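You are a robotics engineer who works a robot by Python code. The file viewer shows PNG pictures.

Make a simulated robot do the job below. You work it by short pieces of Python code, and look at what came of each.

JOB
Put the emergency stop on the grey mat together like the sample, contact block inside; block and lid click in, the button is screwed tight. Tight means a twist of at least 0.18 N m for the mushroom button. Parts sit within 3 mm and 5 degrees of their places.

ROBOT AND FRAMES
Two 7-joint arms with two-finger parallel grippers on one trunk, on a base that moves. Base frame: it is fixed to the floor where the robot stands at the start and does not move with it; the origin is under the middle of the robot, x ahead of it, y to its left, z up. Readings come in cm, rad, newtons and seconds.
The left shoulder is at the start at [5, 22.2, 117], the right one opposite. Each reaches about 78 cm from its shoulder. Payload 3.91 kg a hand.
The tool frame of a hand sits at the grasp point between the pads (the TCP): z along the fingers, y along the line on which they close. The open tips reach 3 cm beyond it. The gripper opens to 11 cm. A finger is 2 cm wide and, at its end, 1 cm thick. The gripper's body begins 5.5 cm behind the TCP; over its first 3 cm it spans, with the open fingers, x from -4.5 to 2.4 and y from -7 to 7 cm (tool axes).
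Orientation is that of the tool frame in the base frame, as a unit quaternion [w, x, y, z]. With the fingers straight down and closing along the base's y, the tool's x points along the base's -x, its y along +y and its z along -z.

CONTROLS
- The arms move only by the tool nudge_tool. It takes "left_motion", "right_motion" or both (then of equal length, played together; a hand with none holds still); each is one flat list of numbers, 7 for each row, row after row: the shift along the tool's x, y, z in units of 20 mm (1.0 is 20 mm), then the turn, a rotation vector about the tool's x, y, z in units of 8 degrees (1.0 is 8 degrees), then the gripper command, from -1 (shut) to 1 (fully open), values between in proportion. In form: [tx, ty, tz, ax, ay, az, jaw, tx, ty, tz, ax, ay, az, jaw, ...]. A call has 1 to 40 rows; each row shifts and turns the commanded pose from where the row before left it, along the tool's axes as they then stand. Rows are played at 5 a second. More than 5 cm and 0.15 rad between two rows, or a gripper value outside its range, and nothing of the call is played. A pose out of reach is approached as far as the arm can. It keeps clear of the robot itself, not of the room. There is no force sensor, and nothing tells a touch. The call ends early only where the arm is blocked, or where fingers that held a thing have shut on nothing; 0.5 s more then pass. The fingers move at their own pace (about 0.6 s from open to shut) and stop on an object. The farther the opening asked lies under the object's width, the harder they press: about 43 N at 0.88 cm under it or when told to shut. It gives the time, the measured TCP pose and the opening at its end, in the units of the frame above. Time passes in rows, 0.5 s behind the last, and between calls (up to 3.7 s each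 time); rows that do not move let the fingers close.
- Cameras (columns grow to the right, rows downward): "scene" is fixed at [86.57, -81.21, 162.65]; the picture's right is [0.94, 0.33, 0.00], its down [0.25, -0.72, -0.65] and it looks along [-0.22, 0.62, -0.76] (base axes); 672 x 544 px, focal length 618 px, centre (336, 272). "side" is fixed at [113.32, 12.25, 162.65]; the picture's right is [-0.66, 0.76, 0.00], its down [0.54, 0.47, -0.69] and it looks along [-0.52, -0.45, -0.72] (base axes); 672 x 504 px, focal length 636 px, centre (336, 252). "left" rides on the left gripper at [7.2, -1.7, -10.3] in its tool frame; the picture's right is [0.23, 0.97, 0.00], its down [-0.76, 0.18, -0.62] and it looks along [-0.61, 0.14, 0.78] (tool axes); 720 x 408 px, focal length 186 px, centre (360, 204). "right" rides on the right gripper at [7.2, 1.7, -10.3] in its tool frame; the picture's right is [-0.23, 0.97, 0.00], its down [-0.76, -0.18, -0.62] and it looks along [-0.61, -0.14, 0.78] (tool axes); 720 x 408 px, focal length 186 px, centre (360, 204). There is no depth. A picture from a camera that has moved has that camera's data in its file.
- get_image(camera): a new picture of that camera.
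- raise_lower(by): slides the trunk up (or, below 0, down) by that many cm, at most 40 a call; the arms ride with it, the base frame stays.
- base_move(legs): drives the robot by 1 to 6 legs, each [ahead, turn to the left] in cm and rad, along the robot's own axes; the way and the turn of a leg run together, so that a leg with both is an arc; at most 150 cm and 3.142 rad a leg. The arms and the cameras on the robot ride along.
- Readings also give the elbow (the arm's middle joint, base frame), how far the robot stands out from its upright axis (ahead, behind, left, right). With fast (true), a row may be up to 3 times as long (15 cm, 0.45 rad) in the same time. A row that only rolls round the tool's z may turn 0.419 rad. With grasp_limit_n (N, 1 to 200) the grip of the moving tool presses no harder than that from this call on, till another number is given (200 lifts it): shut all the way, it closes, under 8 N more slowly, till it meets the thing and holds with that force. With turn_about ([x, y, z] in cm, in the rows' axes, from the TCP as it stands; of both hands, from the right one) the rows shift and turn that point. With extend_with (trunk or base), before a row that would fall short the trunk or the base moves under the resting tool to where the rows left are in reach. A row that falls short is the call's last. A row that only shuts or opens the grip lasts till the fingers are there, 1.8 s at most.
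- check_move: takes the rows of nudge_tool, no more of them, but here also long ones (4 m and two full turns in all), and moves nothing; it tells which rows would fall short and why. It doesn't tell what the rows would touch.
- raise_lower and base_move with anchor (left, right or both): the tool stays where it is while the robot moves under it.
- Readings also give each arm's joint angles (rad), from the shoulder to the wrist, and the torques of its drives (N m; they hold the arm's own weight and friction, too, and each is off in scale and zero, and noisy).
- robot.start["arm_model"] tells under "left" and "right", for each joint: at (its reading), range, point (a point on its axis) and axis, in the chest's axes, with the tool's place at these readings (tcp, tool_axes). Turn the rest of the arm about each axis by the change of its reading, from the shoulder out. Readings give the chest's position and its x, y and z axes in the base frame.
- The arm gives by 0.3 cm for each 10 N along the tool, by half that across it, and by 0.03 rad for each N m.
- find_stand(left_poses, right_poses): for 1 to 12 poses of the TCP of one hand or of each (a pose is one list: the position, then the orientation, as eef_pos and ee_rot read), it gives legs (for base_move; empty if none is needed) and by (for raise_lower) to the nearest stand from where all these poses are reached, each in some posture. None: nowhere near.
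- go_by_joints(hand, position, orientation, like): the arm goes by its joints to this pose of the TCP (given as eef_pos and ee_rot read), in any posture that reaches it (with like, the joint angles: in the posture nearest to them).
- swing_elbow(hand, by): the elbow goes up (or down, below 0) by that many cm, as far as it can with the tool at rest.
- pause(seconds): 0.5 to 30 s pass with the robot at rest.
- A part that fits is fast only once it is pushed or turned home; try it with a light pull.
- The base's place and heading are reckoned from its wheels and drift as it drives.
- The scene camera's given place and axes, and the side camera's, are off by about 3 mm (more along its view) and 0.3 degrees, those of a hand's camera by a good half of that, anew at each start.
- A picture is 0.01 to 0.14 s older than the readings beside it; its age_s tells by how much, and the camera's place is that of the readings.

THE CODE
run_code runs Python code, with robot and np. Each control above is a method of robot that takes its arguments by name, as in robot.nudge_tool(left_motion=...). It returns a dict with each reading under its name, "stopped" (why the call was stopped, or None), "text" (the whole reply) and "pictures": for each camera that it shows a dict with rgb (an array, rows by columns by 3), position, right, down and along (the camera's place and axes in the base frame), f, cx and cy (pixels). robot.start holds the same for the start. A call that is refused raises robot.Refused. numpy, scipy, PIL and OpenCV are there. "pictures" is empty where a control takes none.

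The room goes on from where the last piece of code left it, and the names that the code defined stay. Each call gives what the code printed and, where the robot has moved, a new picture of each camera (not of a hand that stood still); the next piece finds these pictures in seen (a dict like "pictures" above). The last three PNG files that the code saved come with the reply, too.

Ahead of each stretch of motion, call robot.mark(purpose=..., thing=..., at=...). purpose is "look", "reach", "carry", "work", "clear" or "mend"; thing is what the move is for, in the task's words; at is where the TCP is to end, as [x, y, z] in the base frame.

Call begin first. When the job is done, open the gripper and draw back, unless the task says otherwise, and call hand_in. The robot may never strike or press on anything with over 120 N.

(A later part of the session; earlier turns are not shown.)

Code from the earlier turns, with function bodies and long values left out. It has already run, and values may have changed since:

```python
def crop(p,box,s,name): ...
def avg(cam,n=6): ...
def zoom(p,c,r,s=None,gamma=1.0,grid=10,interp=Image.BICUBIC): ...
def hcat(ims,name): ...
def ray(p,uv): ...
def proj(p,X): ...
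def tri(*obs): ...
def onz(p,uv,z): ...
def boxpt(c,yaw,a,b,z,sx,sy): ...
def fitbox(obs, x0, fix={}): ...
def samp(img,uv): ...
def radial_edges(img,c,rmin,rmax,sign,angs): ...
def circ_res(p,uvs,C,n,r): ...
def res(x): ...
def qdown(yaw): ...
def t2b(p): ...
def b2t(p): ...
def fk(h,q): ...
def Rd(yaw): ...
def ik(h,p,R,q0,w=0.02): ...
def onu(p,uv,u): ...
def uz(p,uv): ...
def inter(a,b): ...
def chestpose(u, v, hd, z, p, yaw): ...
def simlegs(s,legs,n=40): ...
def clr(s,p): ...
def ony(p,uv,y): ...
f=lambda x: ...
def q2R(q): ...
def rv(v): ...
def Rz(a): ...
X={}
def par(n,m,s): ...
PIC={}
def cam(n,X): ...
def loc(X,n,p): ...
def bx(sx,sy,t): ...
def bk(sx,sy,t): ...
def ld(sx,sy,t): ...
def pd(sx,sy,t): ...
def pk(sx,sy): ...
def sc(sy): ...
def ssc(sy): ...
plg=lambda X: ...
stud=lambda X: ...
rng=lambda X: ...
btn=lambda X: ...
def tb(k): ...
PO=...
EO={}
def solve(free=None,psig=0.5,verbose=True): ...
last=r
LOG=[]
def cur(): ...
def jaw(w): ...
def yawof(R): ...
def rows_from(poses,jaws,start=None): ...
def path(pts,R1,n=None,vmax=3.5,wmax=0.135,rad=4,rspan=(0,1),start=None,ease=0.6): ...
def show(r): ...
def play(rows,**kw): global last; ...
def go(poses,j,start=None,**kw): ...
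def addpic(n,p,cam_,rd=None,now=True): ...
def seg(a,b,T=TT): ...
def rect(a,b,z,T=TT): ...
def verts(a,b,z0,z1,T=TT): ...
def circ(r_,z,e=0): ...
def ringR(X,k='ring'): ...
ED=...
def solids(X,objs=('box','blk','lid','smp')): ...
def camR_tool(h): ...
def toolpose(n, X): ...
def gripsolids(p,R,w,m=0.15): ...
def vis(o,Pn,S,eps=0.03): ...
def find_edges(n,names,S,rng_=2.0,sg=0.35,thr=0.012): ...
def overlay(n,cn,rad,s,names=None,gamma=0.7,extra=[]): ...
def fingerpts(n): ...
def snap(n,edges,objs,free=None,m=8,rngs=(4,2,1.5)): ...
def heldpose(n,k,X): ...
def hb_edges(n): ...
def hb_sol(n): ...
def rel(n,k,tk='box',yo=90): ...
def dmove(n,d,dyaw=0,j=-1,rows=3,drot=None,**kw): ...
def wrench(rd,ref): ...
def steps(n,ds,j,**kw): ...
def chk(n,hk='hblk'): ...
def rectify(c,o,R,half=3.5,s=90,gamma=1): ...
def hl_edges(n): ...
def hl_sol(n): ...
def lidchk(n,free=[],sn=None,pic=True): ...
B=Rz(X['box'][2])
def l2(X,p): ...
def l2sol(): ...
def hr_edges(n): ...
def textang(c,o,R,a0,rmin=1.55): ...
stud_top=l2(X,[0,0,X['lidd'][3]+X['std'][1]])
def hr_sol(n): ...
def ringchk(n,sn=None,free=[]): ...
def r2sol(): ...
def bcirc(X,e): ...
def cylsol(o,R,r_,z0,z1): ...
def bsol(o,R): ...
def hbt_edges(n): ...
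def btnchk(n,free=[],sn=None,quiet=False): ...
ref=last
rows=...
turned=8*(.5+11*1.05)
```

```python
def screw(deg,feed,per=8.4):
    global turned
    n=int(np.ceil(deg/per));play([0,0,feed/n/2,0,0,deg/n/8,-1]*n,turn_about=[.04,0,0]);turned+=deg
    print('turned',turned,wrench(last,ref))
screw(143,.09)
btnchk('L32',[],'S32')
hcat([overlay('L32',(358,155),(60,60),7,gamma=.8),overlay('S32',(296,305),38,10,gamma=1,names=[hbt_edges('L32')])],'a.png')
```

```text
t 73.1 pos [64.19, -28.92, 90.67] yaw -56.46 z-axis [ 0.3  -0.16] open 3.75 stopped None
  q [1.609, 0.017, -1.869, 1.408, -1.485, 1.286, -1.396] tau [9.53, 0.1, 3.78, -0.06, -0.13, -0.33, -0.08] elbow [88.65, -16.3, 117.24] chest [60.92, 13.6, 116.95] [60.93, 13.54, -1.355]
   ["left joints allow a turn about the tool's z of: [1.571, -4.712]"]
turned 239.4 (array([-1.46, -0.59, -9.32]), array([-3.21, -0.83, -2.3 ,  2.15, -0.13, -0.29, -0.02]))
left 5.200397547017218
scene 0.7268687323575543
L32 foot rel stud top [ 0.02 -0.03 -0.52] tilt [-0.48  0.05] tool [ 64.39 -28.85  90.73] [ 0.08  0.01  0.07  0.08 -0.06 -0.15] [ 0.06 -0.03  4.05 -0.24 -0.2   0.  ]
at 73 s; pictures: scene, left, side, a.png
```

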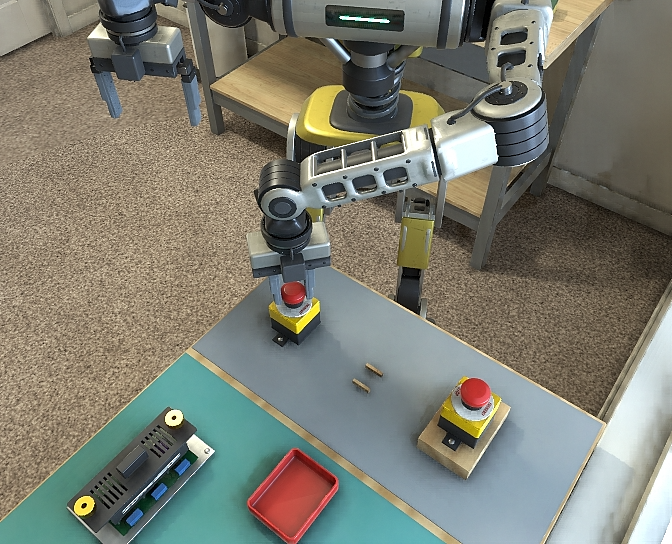

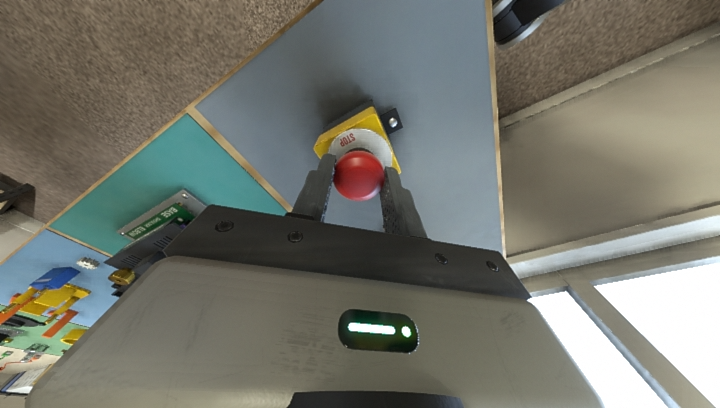

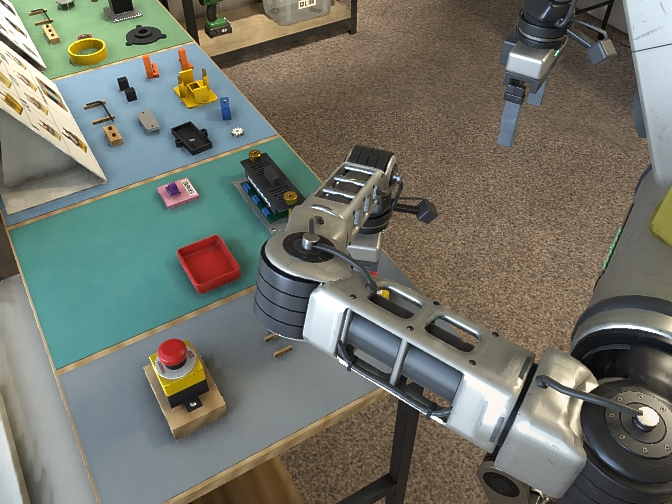

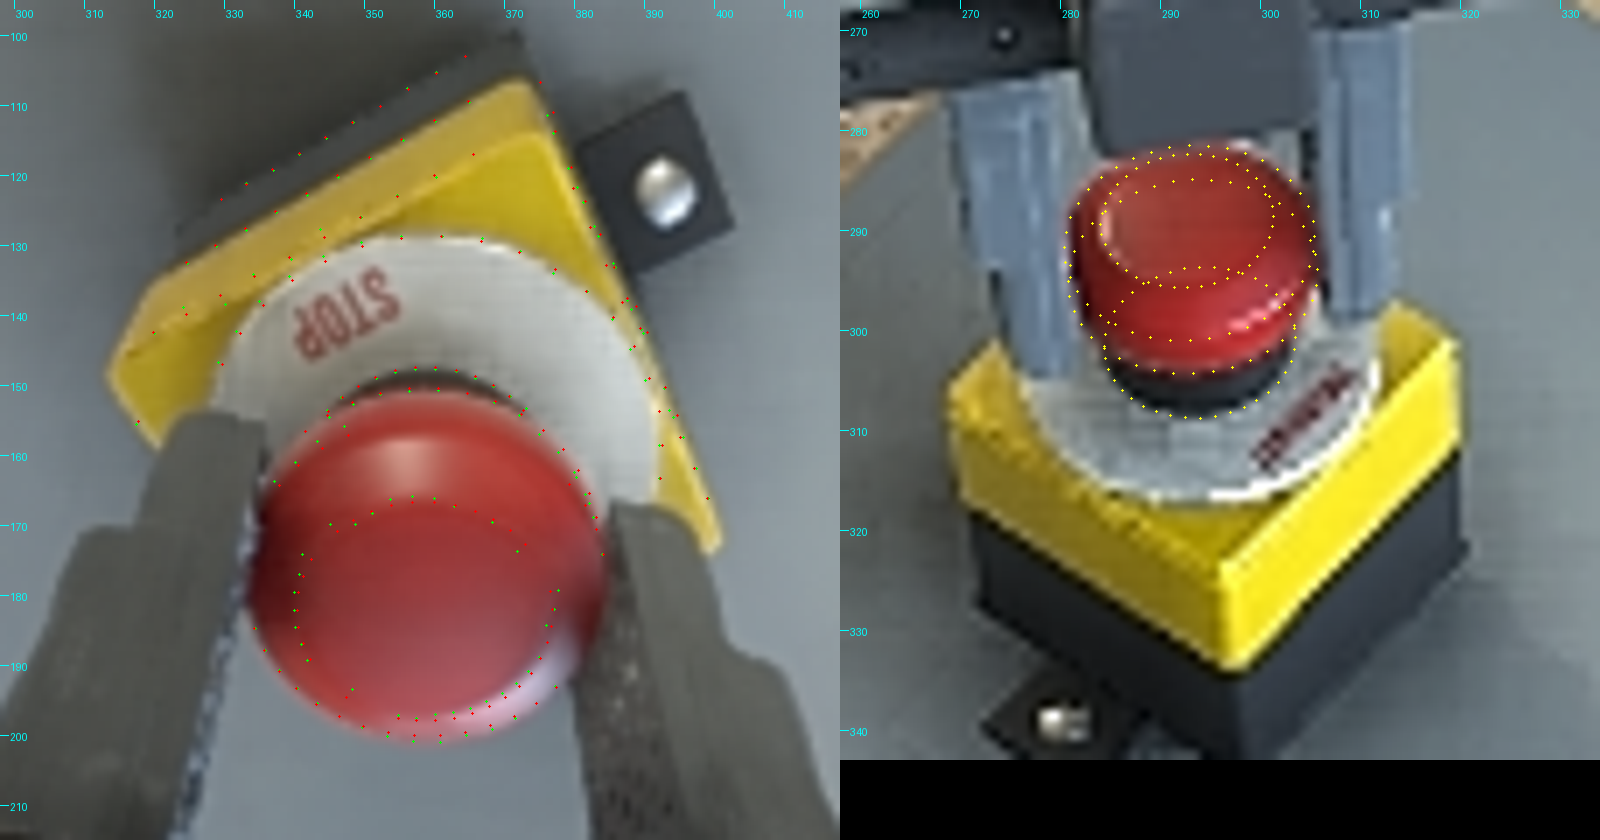

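```python
screw(83,.0)
btnchk('L33',[],'S33')
hcat([overlay('L33',(358,155),(60,60),7,gamma=.8),overlay('S33',(296,305),38,10,gamma=1,names=[hbt_edges('L33')])],'a.png')
```

```text
t 75.4 pos [64.09, -28.82, 90.69] yaw -139.29 z-axis [ 0.25 -0.03] open 3.75 stopped None
  q [1.59, 0.017, -1.847, 1.403, -1.506, 1.307, -2.843] tau [9.58, -0.01, 4.55, -0.87, -0.03, -0.19, -0.16] elbow [88.48, -16.04, 116.99] chest [60.92, 13.59, 116.94] [60.93, 13.54, -1.355]
   ["left joints allow a turn about the tool's z of: [0.0, -5.934]"]
turned 322.4 (array([-1.11,  0.04, -7.66]), array([-3.16, -0.94, -1.53,  1.34, -0.03, -0.15, -0.1 ]))
left 5.7061016105370035
scene 0.7279036958331446
L33 foot rel stud top [-0.   -0.02 -0.56] tilt [-0.28  0.36] tool [ 64.29 -28.87  90.69] [ 0.02 -0.01  0.01 -0.07  0.05 -0.24] [ 0.06 -0.03  4.05 -0.24 -0.2   0.  ]
at 75 s; pictures: scene, left, side, a.png
```

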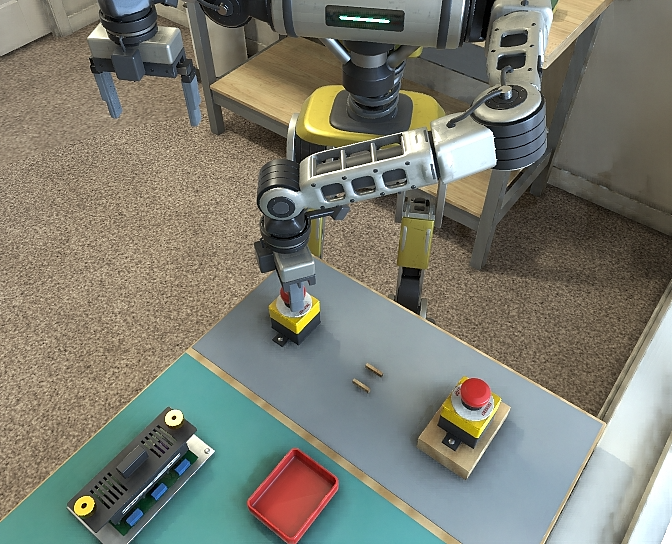

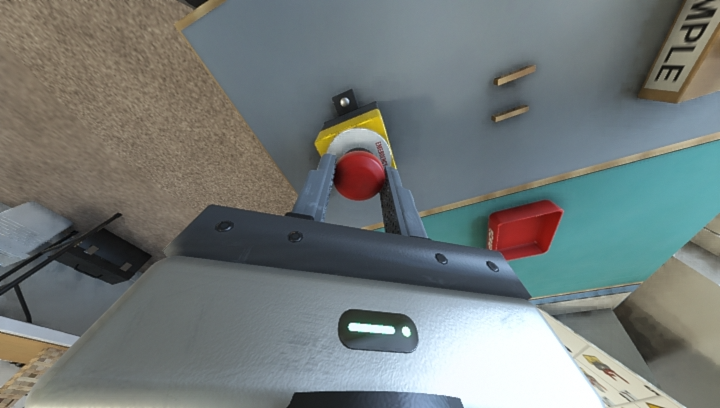

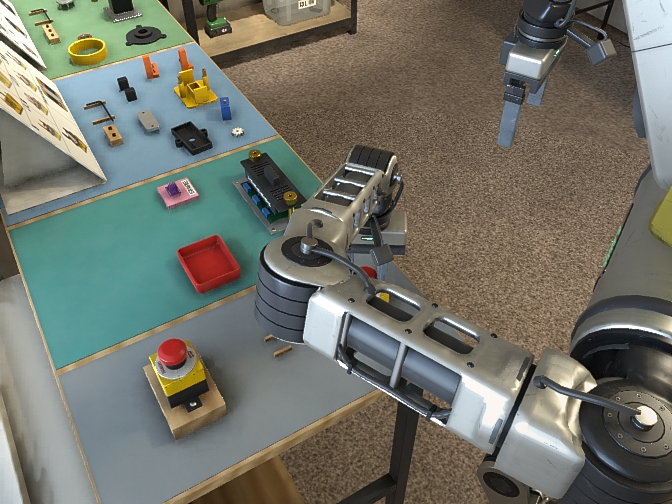

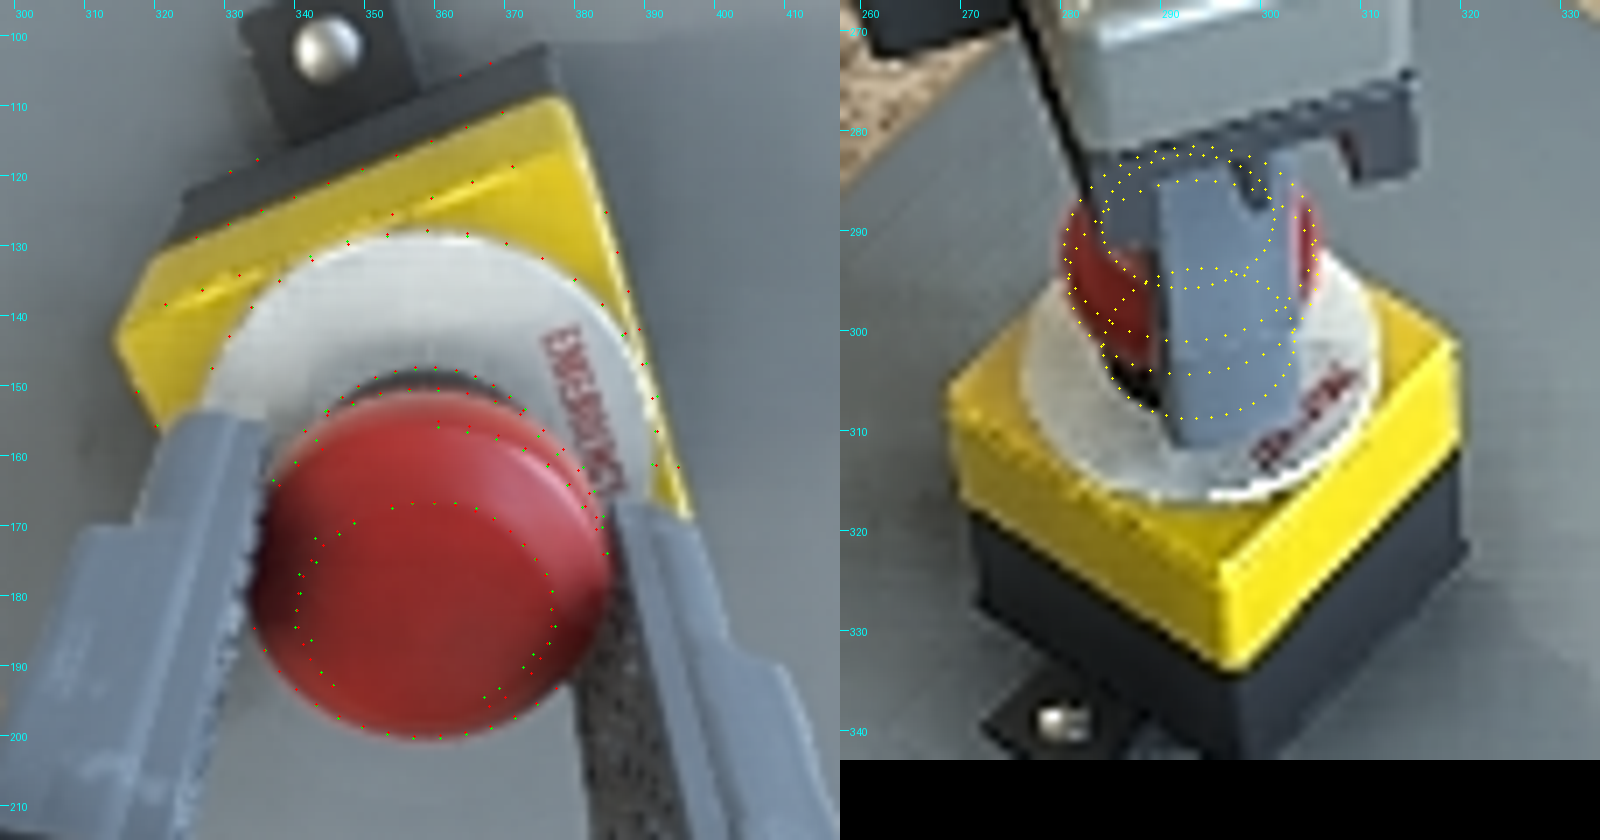

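```python
hcat([zoom(PIC[n]['p'],(296,312),32,8,grid=10) for n in ('S28','S31','S33')],'a.png')
keep={k:X[k].copy() for k in ('lid2','lid2z')}
for n in ('L29','L30','L31','L32','L33'):
    sv=dict(EO);svp=dict(PO)
    for k in EO: 
        if k!=n: EO[k]=[]
    PO.clear()
    e0=X['e_'+n].copy()
    solve(free=['e_'+n,'lid2','lid2z'],verbose=False);print(n,X['lid2'],X['lid2z'],toolpose(n,X)[0])
    X.update({k:v.copy() for k,v in keep.items()});X['e_'+n]=e0;EO.update(sv);PO.update(svp)
print([ (l['t'],l['left_joint torques'][6]) for l in LOG])
```

```text
L29 [ 64.36 -28.78 -15.08] [2.7] [ 64.37 -28.79  91.48]
L30 [ 64.36 -28.75 -15.42] [2.68] [ 64.26 -28.84  90.85]
L31 [ 64.36 -28.81 -15.71] [2.65] [ 64.31 -28.7   90.74]
L32 [ 64.36 -28.78 -15.47] [2.68] [ 64.41 -28.84  90.73]
L33 [ 64.33 -28.81 -15.36] [2.66] [ 64.29 -28.87  90.69]
[(12.0, -0.03), (13.1, -0.1), (13.9, 0.06), (17.1, -0.01), (18.4, 0.05), (19.9, -0.02), (21.1, -0.12), (21.7, -0.01), (22.7, 0.01), (23.5, -0.03), (27.8, -0.08), (29.1, -0.04), (30.1, -0.05), (30.4, -0.05), (35.3, -0.07), (36.1, 0.01), (37.3, -0.19), (38.4, -0.07), (39.4, -0.12), (40.0, -0.02), (44.2, -0.1), (45.2, -0.01), (46.6, -0.06), (50.2, 0.0), (51.1, -0.05), (51.8, -0.04), (52.9, -0.08), (53.8, -0.1), (54.4, -0.05), (58.3, -0.02), (59.4, 0.01), (60.8, -0.07), (64.3, -0.09), (65.2, -0.06), (66.4, 0.01), (69.2, -0.12), (73.1, -0.08), (75.4, -0.16)]
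at 75 s; pictures: a.png
```

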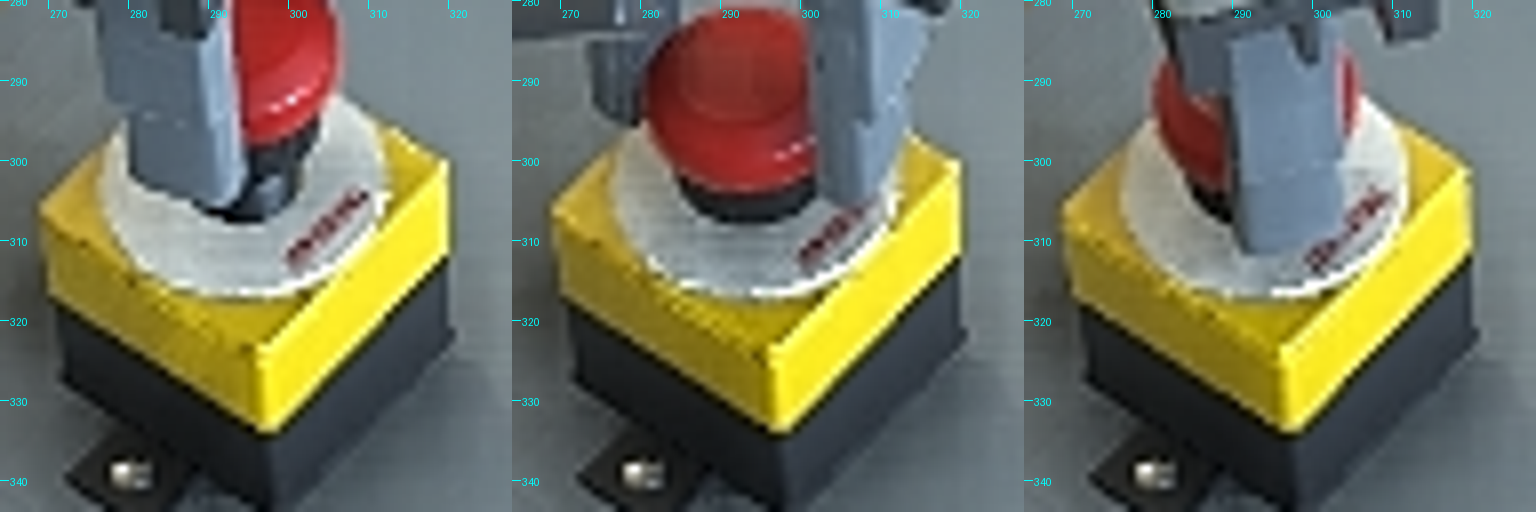

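```python
robot.mark(purpose='work',thing='mushroom button',at=[64.3,-28.8,90.6])
play([0,0,-.3/2,0,0,0,-1, 0,0,0,0,0,0,jaw(5.4)])
assert last['left_opening']>5
prof=np.array([10,18]+[22]*12+[18,10.]);print(prof.sum())
rows=[]
for a in prof: rows+=[0,0,0,0,0,float(-a/8),jaw(5.4)]
play(rows)
ED['btn2']=lambda X,e=0: bcirc(X,e)+X['btn2']
par('btn2',stud_top+[0,0,-.56],[.05,.05,.2])
def freechk(n,sn):
    addpic(n,avg('left',10),'left',last);addpic(sn,avg('scene'),'scene',None,False)
    for g in (3,2,1.5):
        S=bsol(X['btn2'],np.eye(3))
        find_edges(n,['l2_t','l2_b','mat','box_b','ped_t'],solids(X,('box','smp'))+l2sol()+r2sol()+S,rng_=g,sg=.5);a=EO[n]
        find_edges(n,['r2_o'],[(c,R,h+.12) for c,R,h in S],rng_=g,sg=.5);a+=EO[n]
        find_edges(n,['btn2'],S,rng_=g,sg=.5);EO[n]+=a
        solve(free=['e_'+n,'btn2'],verbose=False,psig=.5)
    p,R=toolpose(n,X);print(n,'foot rel stud top',B.T@(X['btn2']-stud_top),'tool',p,'btn in tool',R.T@(X['btn2']-p))
freechk('L34','S34')
hcat([overlay('L34',(358,155),(60,60),7,gamma=.8),overlay('S34',(296,305),38,10,gamma=1,names=['btn2'])],'a.png')
```

```text
t 76.0 pos [64.21, -29.04, 90.48] yaw -139.40 z-axis [ 0.25 -0.03] open 5.46 stopped None
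  q [1.59, 0.021, -1.848, 1.407, -1.506, 1.306, -2.845] tau [12.85, 0.18, 6.37, -0.53, 0.02, 0.15, 0.02] elbow [88.53, -16.27, 117.01] chest [60.9, 13.67, 117.02] [60.93, 13.54, -1.355]
   ["left joints allow a turn about the tool's z of: [0.0, -5.934]"]
320.0
t 79.6 pos [64.23, -28.91, 90.5] yaw -179.31 z-axis [ 0.23 -0.11] open 5.46 stopped None
  q [1.777, -0.058, -2.091, 1.41, -1.253, 1.1, 2.704] tau [12.4, 1.39, 5.99, -2.42, 0.16, 0.17, -0.12] elbow [86.71, -15.91, 122.0] chest [60.9, 13.66, 117.02] [60.93, 13.54, -1.355]
   ["left joints allow a turn about the tool's z of: [5.585, -0.349]"]
left 7.837119049524421
scene 0.7261429508815768
L34 foot rel stud top [-0.03 -0.03 -0.61] tool [ 64.39 -28.88  90.55] btn in tool [-0.11 -0.08  3.96]
at 80 s; pictures: scene, left, side, a.png
```

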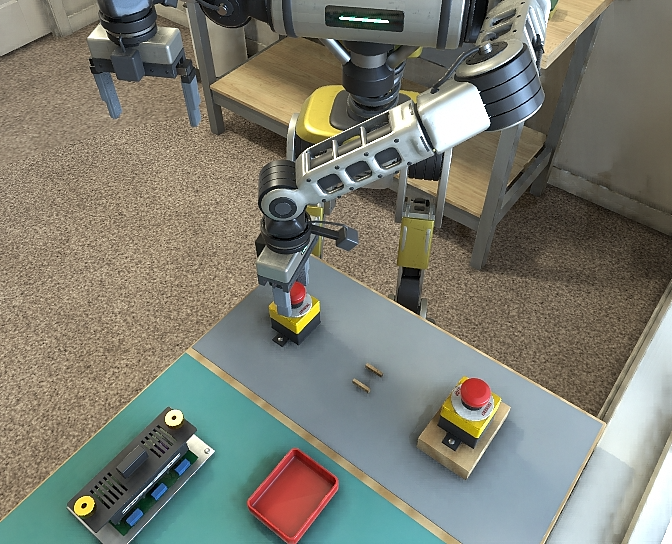

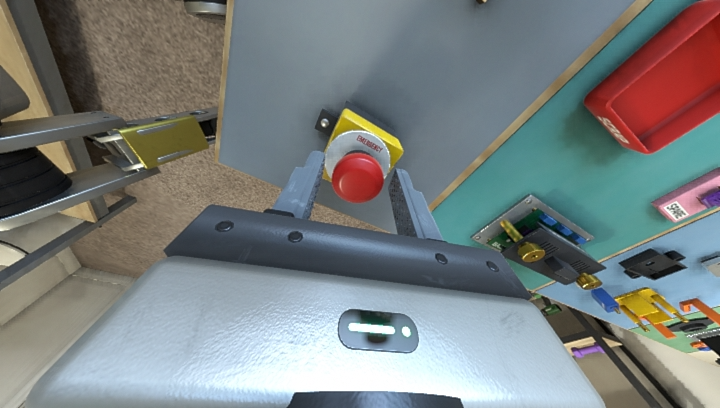

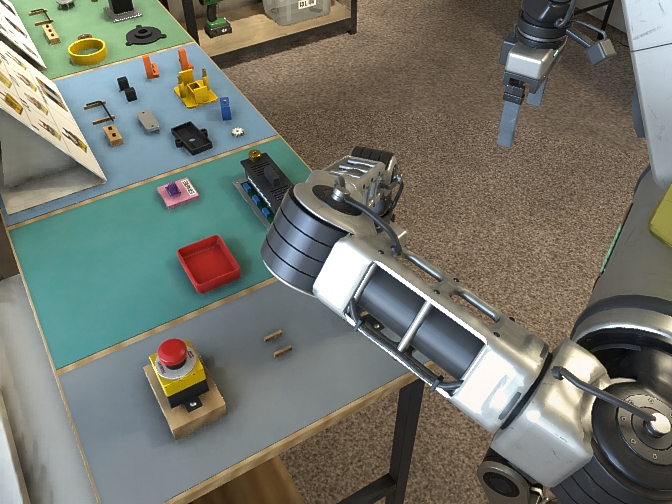

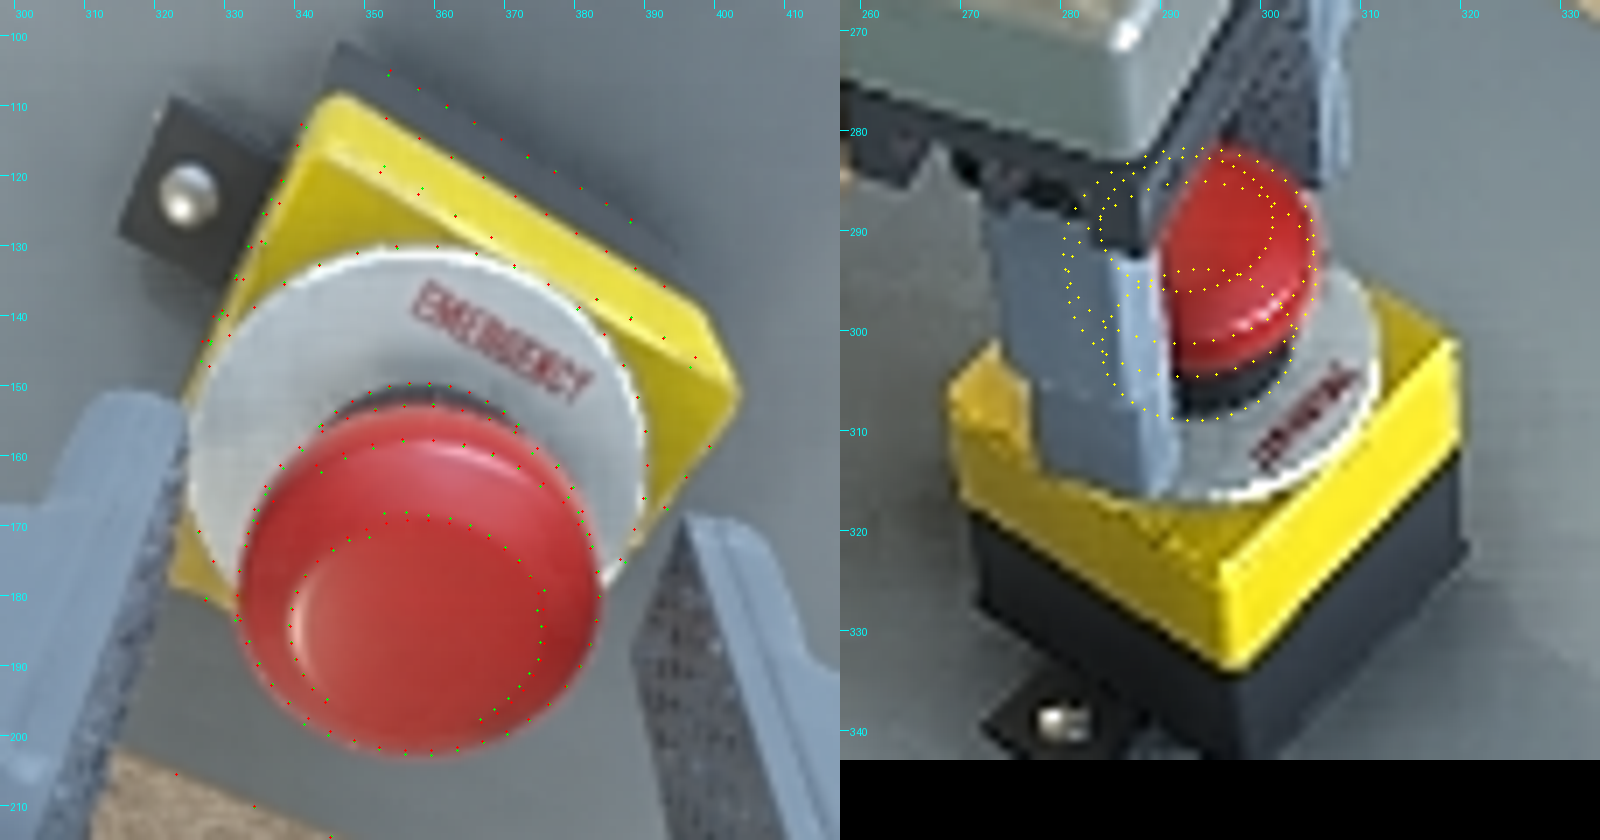

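```python
play([-.07/2,-.03/2,0,0,0,0,jaw(4.4), 0,0,0,0,0,0,-1],grasp_limit_n=15)
ref=last
def screw(deg,feed,per=8.4):
    global turned
    y0=yawof(cur()[1]);n=int(np.ceil(deg/per));play([0,0,feed/n/2,0,0,deg/n/8,-1]*n);turned+=deg
    print('turned',turned,'lag %.2f'%((yawof(cur()[1])-y0+deg+180)%360-180),wrench(last,ref))
    return last['left_joint torques'][6]
for k in range(3):
    t7=screw(106,.07 if k==0 else .05)
    if t7<-.24: break
par('hbtn',[0,-.03,3.96,0,0,0],[.2,.04,.04,.4,.5,.01])
for n in ('L28','L29','L30','L31','L32','L33'): EO[n]=[]
btnchk('L35',['hbtn'],'S35')
hcat([overlay('L35',(358,155),(60,60),7,gamma=.8),overlay('S35',(296,305),38,10,gamma=1,names=[hbt_edges('L35')])],'a.png')
```

```text
t 81.5 pos [64.11, -28.67, 90.46] yaw -179.31 z-axis [ 0.23 -0.11] open 3.77 stopped None
  q [1.777, -0.059, -2.091, 1.412, -1.253, 1.1, 2.707] tau [12.76, 0.98, 5.88, -2.45, 0.01, 0.17, -0.07] elbow [86.71, -15.91, 122.0] chest [60.9, 13.66, 117.02] [60.93, 13.54, -1.355]
   ["left joints allow a turn about the tool's z of: [5.585, -0.349]"]
t 84.5 pos [64.15, -28.65, 90.41] yaw 74.47 z-axis [0.46 0.35] open 3.77 stopped None
  q [1.676, -0.012, -1.96, 1.403, -1.389, 1.216, 0.874] tau [13.02, 0.42, 7.48, -1.6, -0.09, -0.53, -0.1] elbow [87.74, -16.33, 119.42] chest [60.92, 13.67, 117.02] [60.93, 13.54, -1.355]
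   ["left joints allow a turn about the tool's z of: [3.84, -2.443]"]
turned 428.4 lag -0.21 (array([-3.27, -1.65,  0.53]), array([ 0.26, -0.56,  1.6 ,  0.85, -0.1 , -0.7 , -0.03]))
t 87.4 pos [64.17, -28.83, 90.41] yaw -31.69 z-axis [0.36 0.02] open 3.77 stopped None
  q [1.625, 0.01, -1.894, 1.41, -1.464, 1.267, -0.962] tau [12.61, 0.66, 6.72, -1.56, 0.13, 0.05, -0.14] elbow [88.33, -15.93, 117.91] chest [60.9, 13.66, 116.98] [60.93, 13.54, -1.355]
   ["left joints allow a turn about the tool's z of: [1.92, -4.014]"]
turned 534.4 lag -0.16 (array([-0.99,  0.6 ,  0.79]), array([-0.15, -0.32,  0.84,  0.89,  0.12, -0.12, -0.07]))
t 90.3 pos [64.13, -28.83, 90.36] yaw -137.29 z-axis [ 0.3  -0.13] open 3.77 stopped None
  q [1.585, 0.021, -1.852, 1.408, -1.513, 1.3, -2.801] tau [12.0, 0.72, 6.63, -0.85, 0.02, 0.15, -0.11] elbow [88.89, -16.09, 116.99] chest [61.02, 13.66, 117.12] [60.93, 13.54, -1.355]
   ["left joints allow a turn about the tool's z of: [0.175, -6.109]"]
turned 640.4 lag 0.40 (array([-0.54,  0.59, -0.25]), array([-0.76, -0.26,  0.75,  1.6 ,  0.01, -0.02, -0.04]))
left 5.309968187959935
scene 0.7281530330084578
L35 foot rel stud top [-0.01 -0.06 -0.71] tilt [-0.35  0.29] tool [ 64.33 -28.84  90.42] [ 0.07  0.1   0.06  0.   -0.04 -0.12] [-0.02 -0.02  3.92 -0.23 -0.07 -0.  ]
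at 90 s; pictures: scene, left, side, a.png
```

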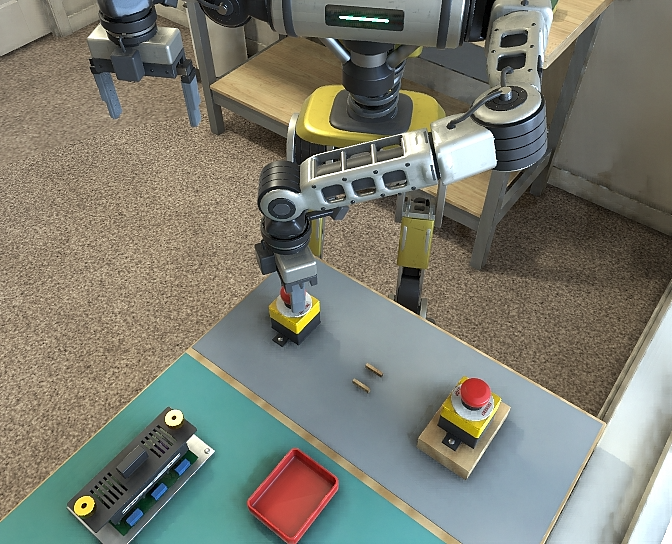

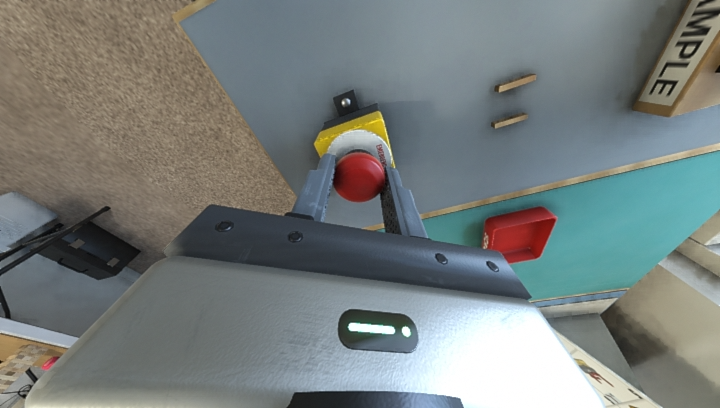

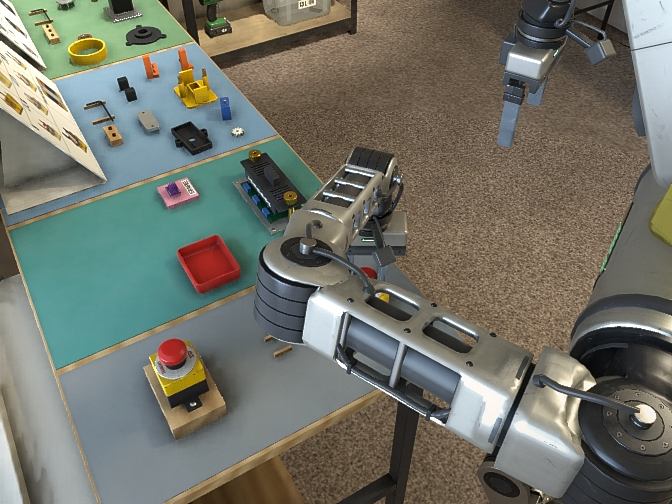

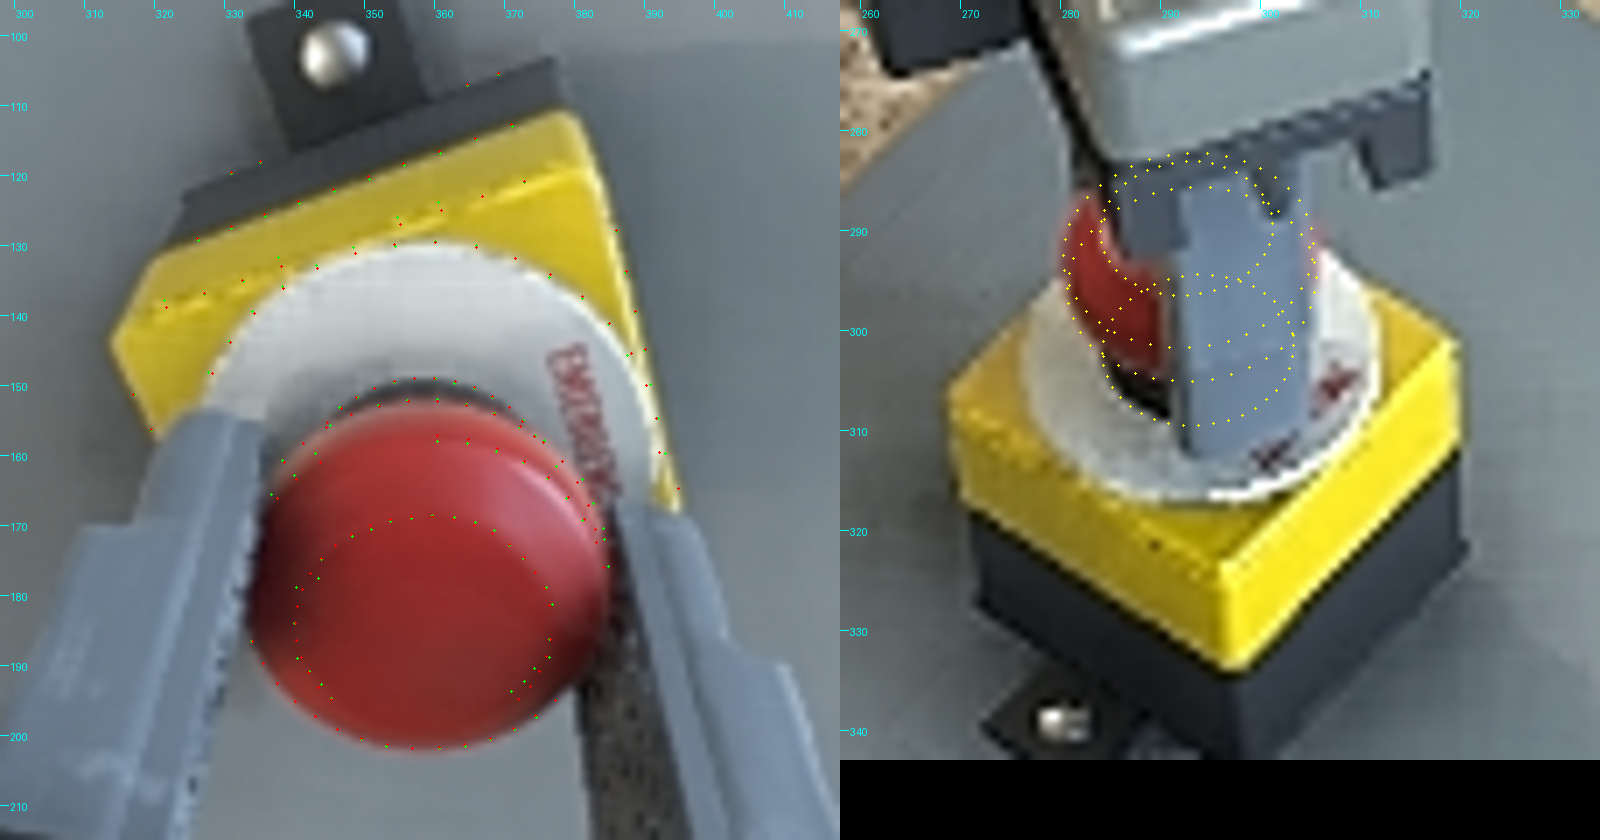

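```python
def rewind(prof):
    play([0,0,0,0,0,0,jaw(5.4)])
    assert last['left_opening']>5
    rows=[]
    for a in prof: rows+=[0,0,0,0,0,float(-a/8),jaw(5.4)]
    play(rows)
rewind([10,18]+[22]*12+[18,10.])
EO['L34']=[];EO['L35']=[]
par('btn2',stud_top+[0,0,-.72],[.05,.05,.2]);freechk('L36','S36')
p,R=toolpose('L36',X);bt=R.T@(X['btn2']-p)
play([float(.6*bt[0]/2),float(.6*(bt[1]+.03)/2),0,0,0,0,jaw(4.4), 0,0,0,0,0,0,-1])
ref=last
for k in range(4):
    t7=screw(80,.04)
    if t7<-.24: break
par('hbtn',[0,-.03,bt[2],0,0,0],[.2,.04,.04,.4,.5,.01])
btnchk('L37',['hbtn'],'S37')
hcat([overlay('L37',(358,155),(60,60),7,gamma=.8),overlay('S37',(296,305),38,10,gamma=1,names=[hbt_edges('L37')])],'a.png')
```

```text
t 90.8 pos [64.13, -28.83, 90.36] yaw -137.29 z-axis [ 0.3  -0.13] open 5.34 stopped None
  q [1.585, 0.021, -1.85, 1.408, -1.513, 1.3, -2.801] tau [12.99, 0.21, 6.63, -0.73, 0.06, 0.07, 0.01] elbow [88.89, -16.09, 116.99] chest [61.02, 13.66, 117.12] [60.93, 13.54, -1.355]
   ["left joints allow a turn about the tool's z of: [0.175, -6.109]"]
t 94.4 pos [64.18, -28.95, 90.46] yaw -177.14 z-axis [0.23 0.12] open 5.34 stopped None
  q [1.768, -0.058, -2.084, 1.401, -1.257, 1.107, 2.735] tau [13.28, 1.16, 5.33, -2.07, 0.12, 0.04, -0.11] elbow [86.48, -15.79, 121.85] chest [61.01, 13.52, 117.15] [60.93, 13.54, -1.355]
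   ["left joints allow a turn about the tool's z of: [5.76, -0.524]"]
left 7.258544015457303
scene 0.7263312609579957
L36 foot rel stud top [-0.02 -0.02 -0.76] tool [ 64.29 -28.95  90.5 ] btn in tool [ 0.01 -0.13  4.05]
t 95.8 pos [64.12, -28.77, 90.54] yaw -177.02 z-axis [0.23 0.12] open 3.75 stopped None
  q [1.768, -0.058, -2.084, 1.405, -1.257, 1.105, 2.742] tau [12.93, 1.34, 6.09, -1.68, 0.03, 0.15, -0.05] elbow [86.48, -15.79, 121.85] chest [61.01, 13.51, 117.15] [60.93, 13.54, -1.355]
   ["left joints allow a turn about the tool's z of: [5.76, -0.524]"]
t 98.2 pos [64.19, -28.69, 90.39] yaw 102.25 z-axis [0.23 0.11] open 3.75 stopped None
  q [1.693, -0.016, -1.984, 1.412, -1.37, 1.187, 1.363] tau [12.24, 1.81, 5.73, -2.27, -0.46, -0.07, -0.12] elbow [87.85, -16.08, 119.76] chest [61.01, 13.55, 117.15] [60.93, 13.54, -1.355]
   ["left joints allow a turn about the tool's z of: [4.363, -1.92]"]
turned 720.4 lag -0.73 (array([-0.08, -2.86, -3.14]), array([-0.69,  0.47, -0.36, -0.59, -0.49, -0.22, -0.07]))
t 100.6 pos [64.41, -28.64, 90.3] yaw 22.26 z-axis [0.45 0.09] open 3.75 stopped None
  q [1.644, 0.003, -1.922, 1.408, -1.438, 1.246, -0.024] tau [13.19, -0.48, 7.87, -1.04, 0.13, -0.91, -0.06] elbow [88.49, -16.14, 118.56] chest [61.05, 13.57, 117.1] [60.93, 13.54, -1.355]
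   ["left joints allow a turn about the tool's z of: [2.967, -3.316]"]
turned 800.4 lag 0.01 (array([-5.4 , -1.56,  0.37]), array([ 0.26, -1.82,  1.78,  0.64,  0.1 , -1.06, -0.01]))
t 102.9 pos [64.28, -28.87, 90.39] yaw -57.49 z-axis [ 0.4  -0.22] open 3.75 stopped None
  q [1.597, 0.012, -1.876, 1.403, -1.497, 1.281, -1.412] tau [13.06, -1.85, 7.11, -0.13, 0.34, -0.36, -0.14] elbow [88.6, -15.97, 117.62] chest [60.97, 13.57, 117.39] [60.93, 13.54, -1.355]
   ["left joints allow a turn about the tool's z of: [1.571, -4.712]"]
turned 880.4 lag 0.25 (array([-3.83,  1.05,  0.99]), array([ 0.13, -3.19,  1.02,  1.55,  0.31, -0.51, -0.09]))
t 105.2 pos [64.12, -28.91, 90.33] yaw -137.29 z-axis [ 0.19 -0.17] open 3.75 stopped None
  q [1.569, 0.023, -1.841, 1.408, -1.532, 1.304, -2.801] tau [13.09, -0.17, 6.53, -0.46, 0.66, 0.76, -0.14] elbow [88.82, -15.91, 116.9] chest [60.94, 13.52, 117.39] [60.93, 13.54, -1.355]
   ["left joints allow a turn about the tool's z of: [0.175, -5.76]"]
turned 960.4 lag 0.20 (array([1.09, 4.69, 3.6 ]), array([ 0.16, -1.51,  0.44,  1.22,  0.63,  0.61, -0.09]))
left 5.94159846827782
scene 0.7280069631627184
L37 foot rel stud top [-0.01 -0.04 -0.84] tilt [-0.26  0.35] tool [ 64.29 -28.86  90.39] [ 0.02 -0.02 -0.07 -0.04  0.   -0.19] [ 0.06 -0.02  4.02 -0.17  0.01 -0.  ]
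at 105 s; pictures: scene, side, a.png
```

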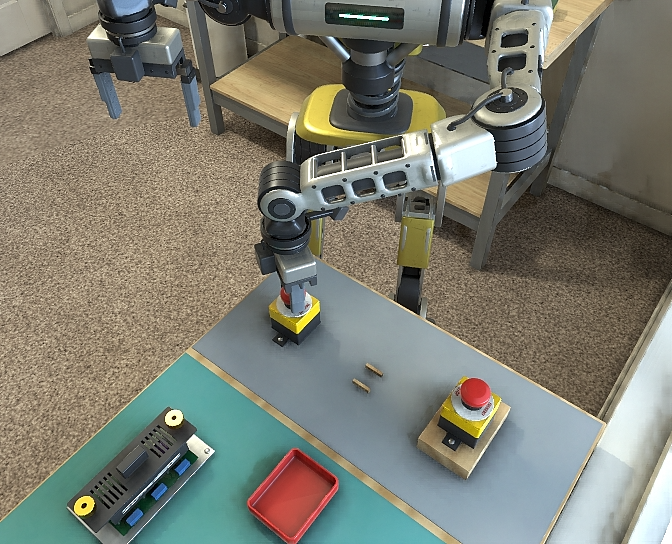

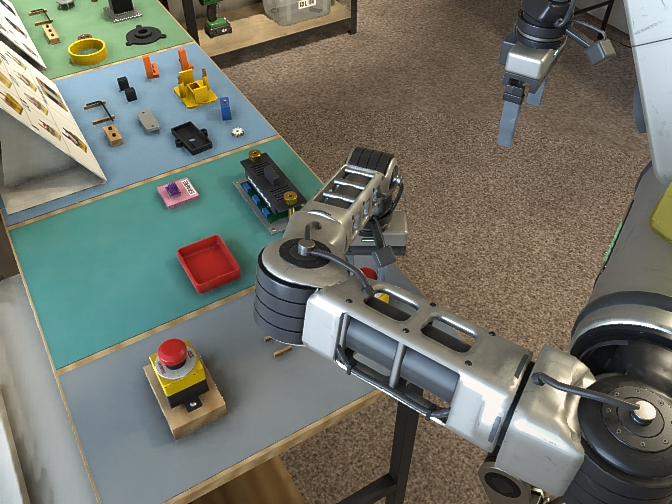

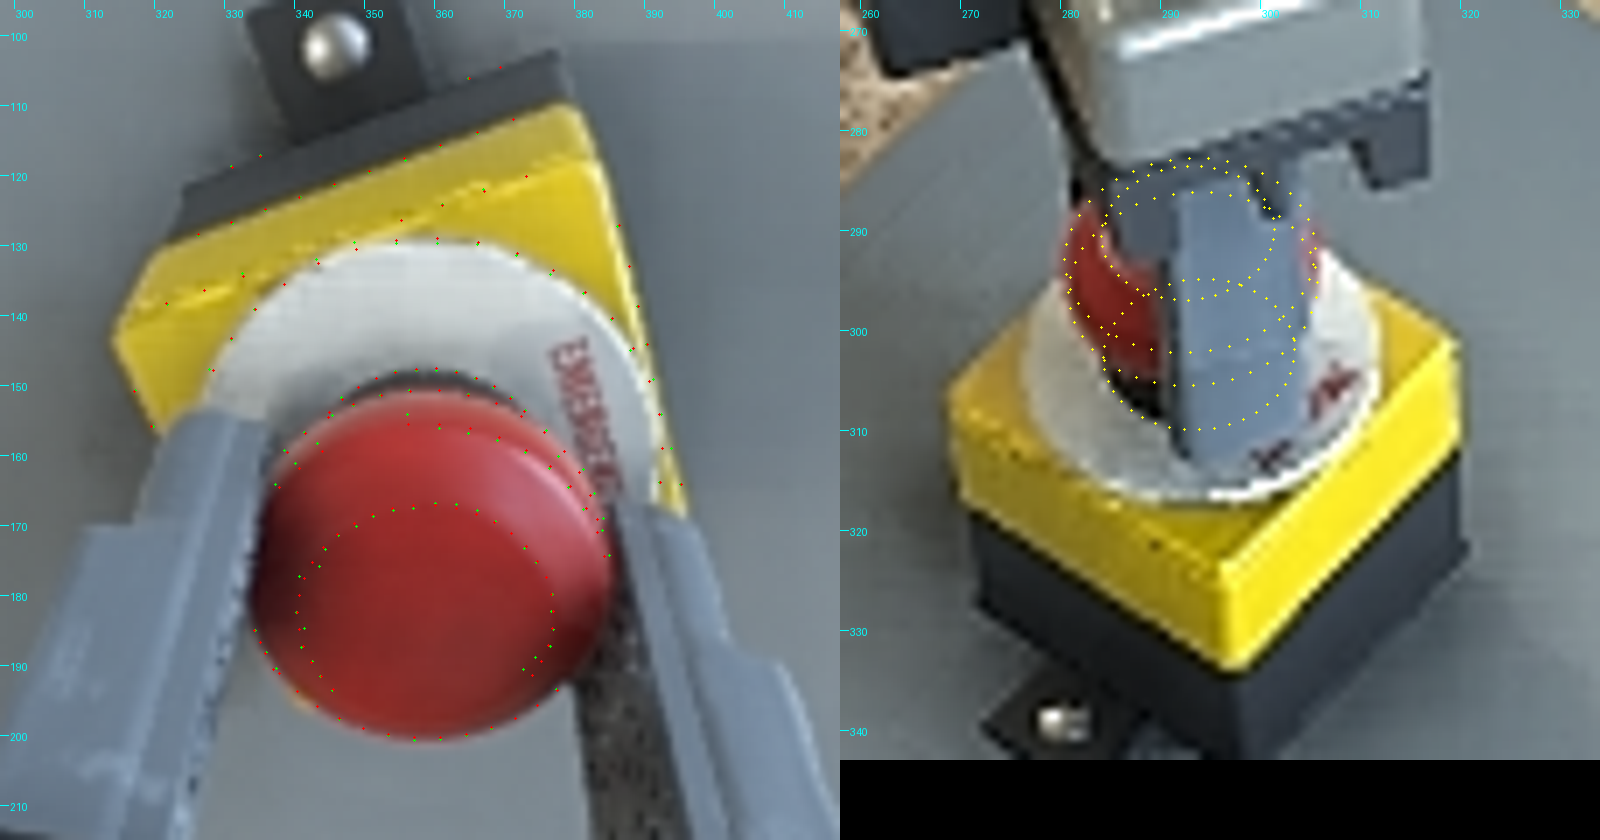

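```python
rewind([10,18]+[22]*11+[18,10.])
EO['L36']=[];EO['L37']=[]
par('btn2',stud_top+[0,0,-.86],[.05,.05,.2]);freechk('L38','S38')
p,R=toolpose('L38',X);bt=R.T@(X['btn2']-p)
play([float(.7*bt[0]/2),float(.6*(bt[1]+.03)/2),0,0,0,0,jaw(4.4), 0,0,0,0,0,0,-1],grasp_limit_n=18)
ref=last
for k in range(5):
    t7=screw(58,.028)
    if t7<-.22: break
par('hbtn',[0,-.03,bt[2],0,0,0],[.2,.04,.04,.4,.5,.01])
btnchk('L39',['hbtn'],'S39')
hcat([overlay('L39',(358,155),(60,60),7,gamma=.8),overlay('S39',(296,305),38,10,gamma=1,names=[hbt_edges('L39')])],'a.png')
```

```text
t 105.7 pos [64.15, -28.68, 90.49] yaw -137.44 z-axis [ 0.51 -0.05] open 5.35 stopped None
  q [1.571, 0.019, -1.841, 1.408, -1.529, 1.312, -2.803] tau [13.07, -0.22, 6.36, -0.84, 0.1, 0.15, -0.02] elbow [88.65, -16.04, 116.95] chest [60.95, 13.57, 117.39] [60.93, 13.55, -1.355]
   ["left joints allow a turn about the tool's z of: [0.175, -5.76]"]
t 109.1 pos [64.3, -28.81, 90.44] yaw 160.89 z-axis [0.04 0.23] open 5.35 stopped None
  q [1.7, -0.024, -2.007, 1.401, -1.351, 1.168, 2.374] tau [13.14, 0.73, 6.17, -2.0, 0.1, 0.08, -0.04] elbow [87.5, -16.09, 120.68] chest [60.95, 13.57, 117.38] [60.93, 13.54, -1.355]
   ["left joints allow a turn about the tool's z of: [5.411, -0.698]"]
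left 3.833494182995859
scene 0.7262662549432444
L38 foot rel stud top [-0.09 -0.01 -1.01] tool [ 64.32 -28.88  90.52] btn in tool [-0.11 -0.05  4.34]
t 110.5 pos [64.31, -28.76, 90.44] yaw 160.55 z-axis [0.26 0.19] open 3.73 stopped None
  q [1.7, -0.026, -2.007, 1.403, -1.351, 1.169, 2.37] tau [12.79, 0.29, 6.83, -2.54, -0.06, -0.31, -0.16] elbow [87.47, -15.82, 120.51] chest [60.96, 13.58, 117.38] [60.93, 13.54, -1.355]
   ["left joints allow a turn about the tool's z of: [5.411, -0.698]"]
t 112.3 pos [64.06, -28.71, 90.31] yaw 102.50 z-axis [ 0.27 -0.22] open 3.73 stopped None
  q [1.66, -0.007, -1.953, 1.408, -1.417, 1.215, 1.377] tau [12.39, -0.35, 7.41, -0.27, 0.27, -0.36, -0.17] elbow [88.07, -16.11, 119.22] chest [60.98, 13.56, 117.38] [60.93, 13.54, -1.355]
   ["left joints allow a turn about the tool's z of: [4.363, -1.571]"]
turned 1018.4 lag -0.05 (array([-1.16,  2.12,  0.49]), array([-0.4 , -0.64,  0.58,  2.27,  0.33, -0.05, -0.01]))
t 114.0 pos [64.07, -28.71, 90.29] yaw 44.67 z-axis [ 0.19 -0.17] open 3.73 stopped None
  q [1.625, 0.007, -1.909, 1.412, -1.463, 1.248, 0.372] tau [11.93, 0.17, 6.69, 0.15, 0.38, 0.09, -0.22] elbow [88.48, -16.04, 118.4] chest [60.95, 13.55, 117.38] [60.93, 13.54, -1.355]
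   ["left joints allow a turn about the tool's z of: [3.316, -2.618]"]
turned 1076.4 lag 0.17 (array([0.78, 3.64, 0.19]), array([-0.86, -0.12, -0.14,  2.69,  0.44,  0.4 , -0.06]))
t 115.7 pos [64.08, -28.7, 90.26] yaw -12.52 z-axis [ 0.2  -0.25] open 3.77 stopped None
  q [1.599, 0.016, -1.876, 1.41, -1.496, 1.278, -0.625] tau [12.66, 0.55, 6.29, -0.2, -0.07, 0.09, -0.59] elbow [88.91, -15.99, 117.88] chest [60.95, 13.57, 117.38] [60.93, 13.54, -1.355]
   ["left joints allow a turn about the tool's z of: [2.269, -3.665]"]
turned 1134.4 lag 0.82 (array([1.59, 1.54, 0.04]), array([-0.13,  0.26, -0.54,  2.34, -0.01,  0.4 , -0.43]))
left 5.5179795962498055
scene 0.7280832730297385
L39 foot rel stud top [ 0.08 -0.04 -1.01] tilt [-2.26 -0.47] tool [ 64.29 -28.76  90.44] [-0.08  0.06 -0.07  0.08  0.15 -0.11] [-0.11 -0.06  4.24 -0.39 -2.   -0.  ]
at 116 s; pictures: scene, left, side, a.png
```

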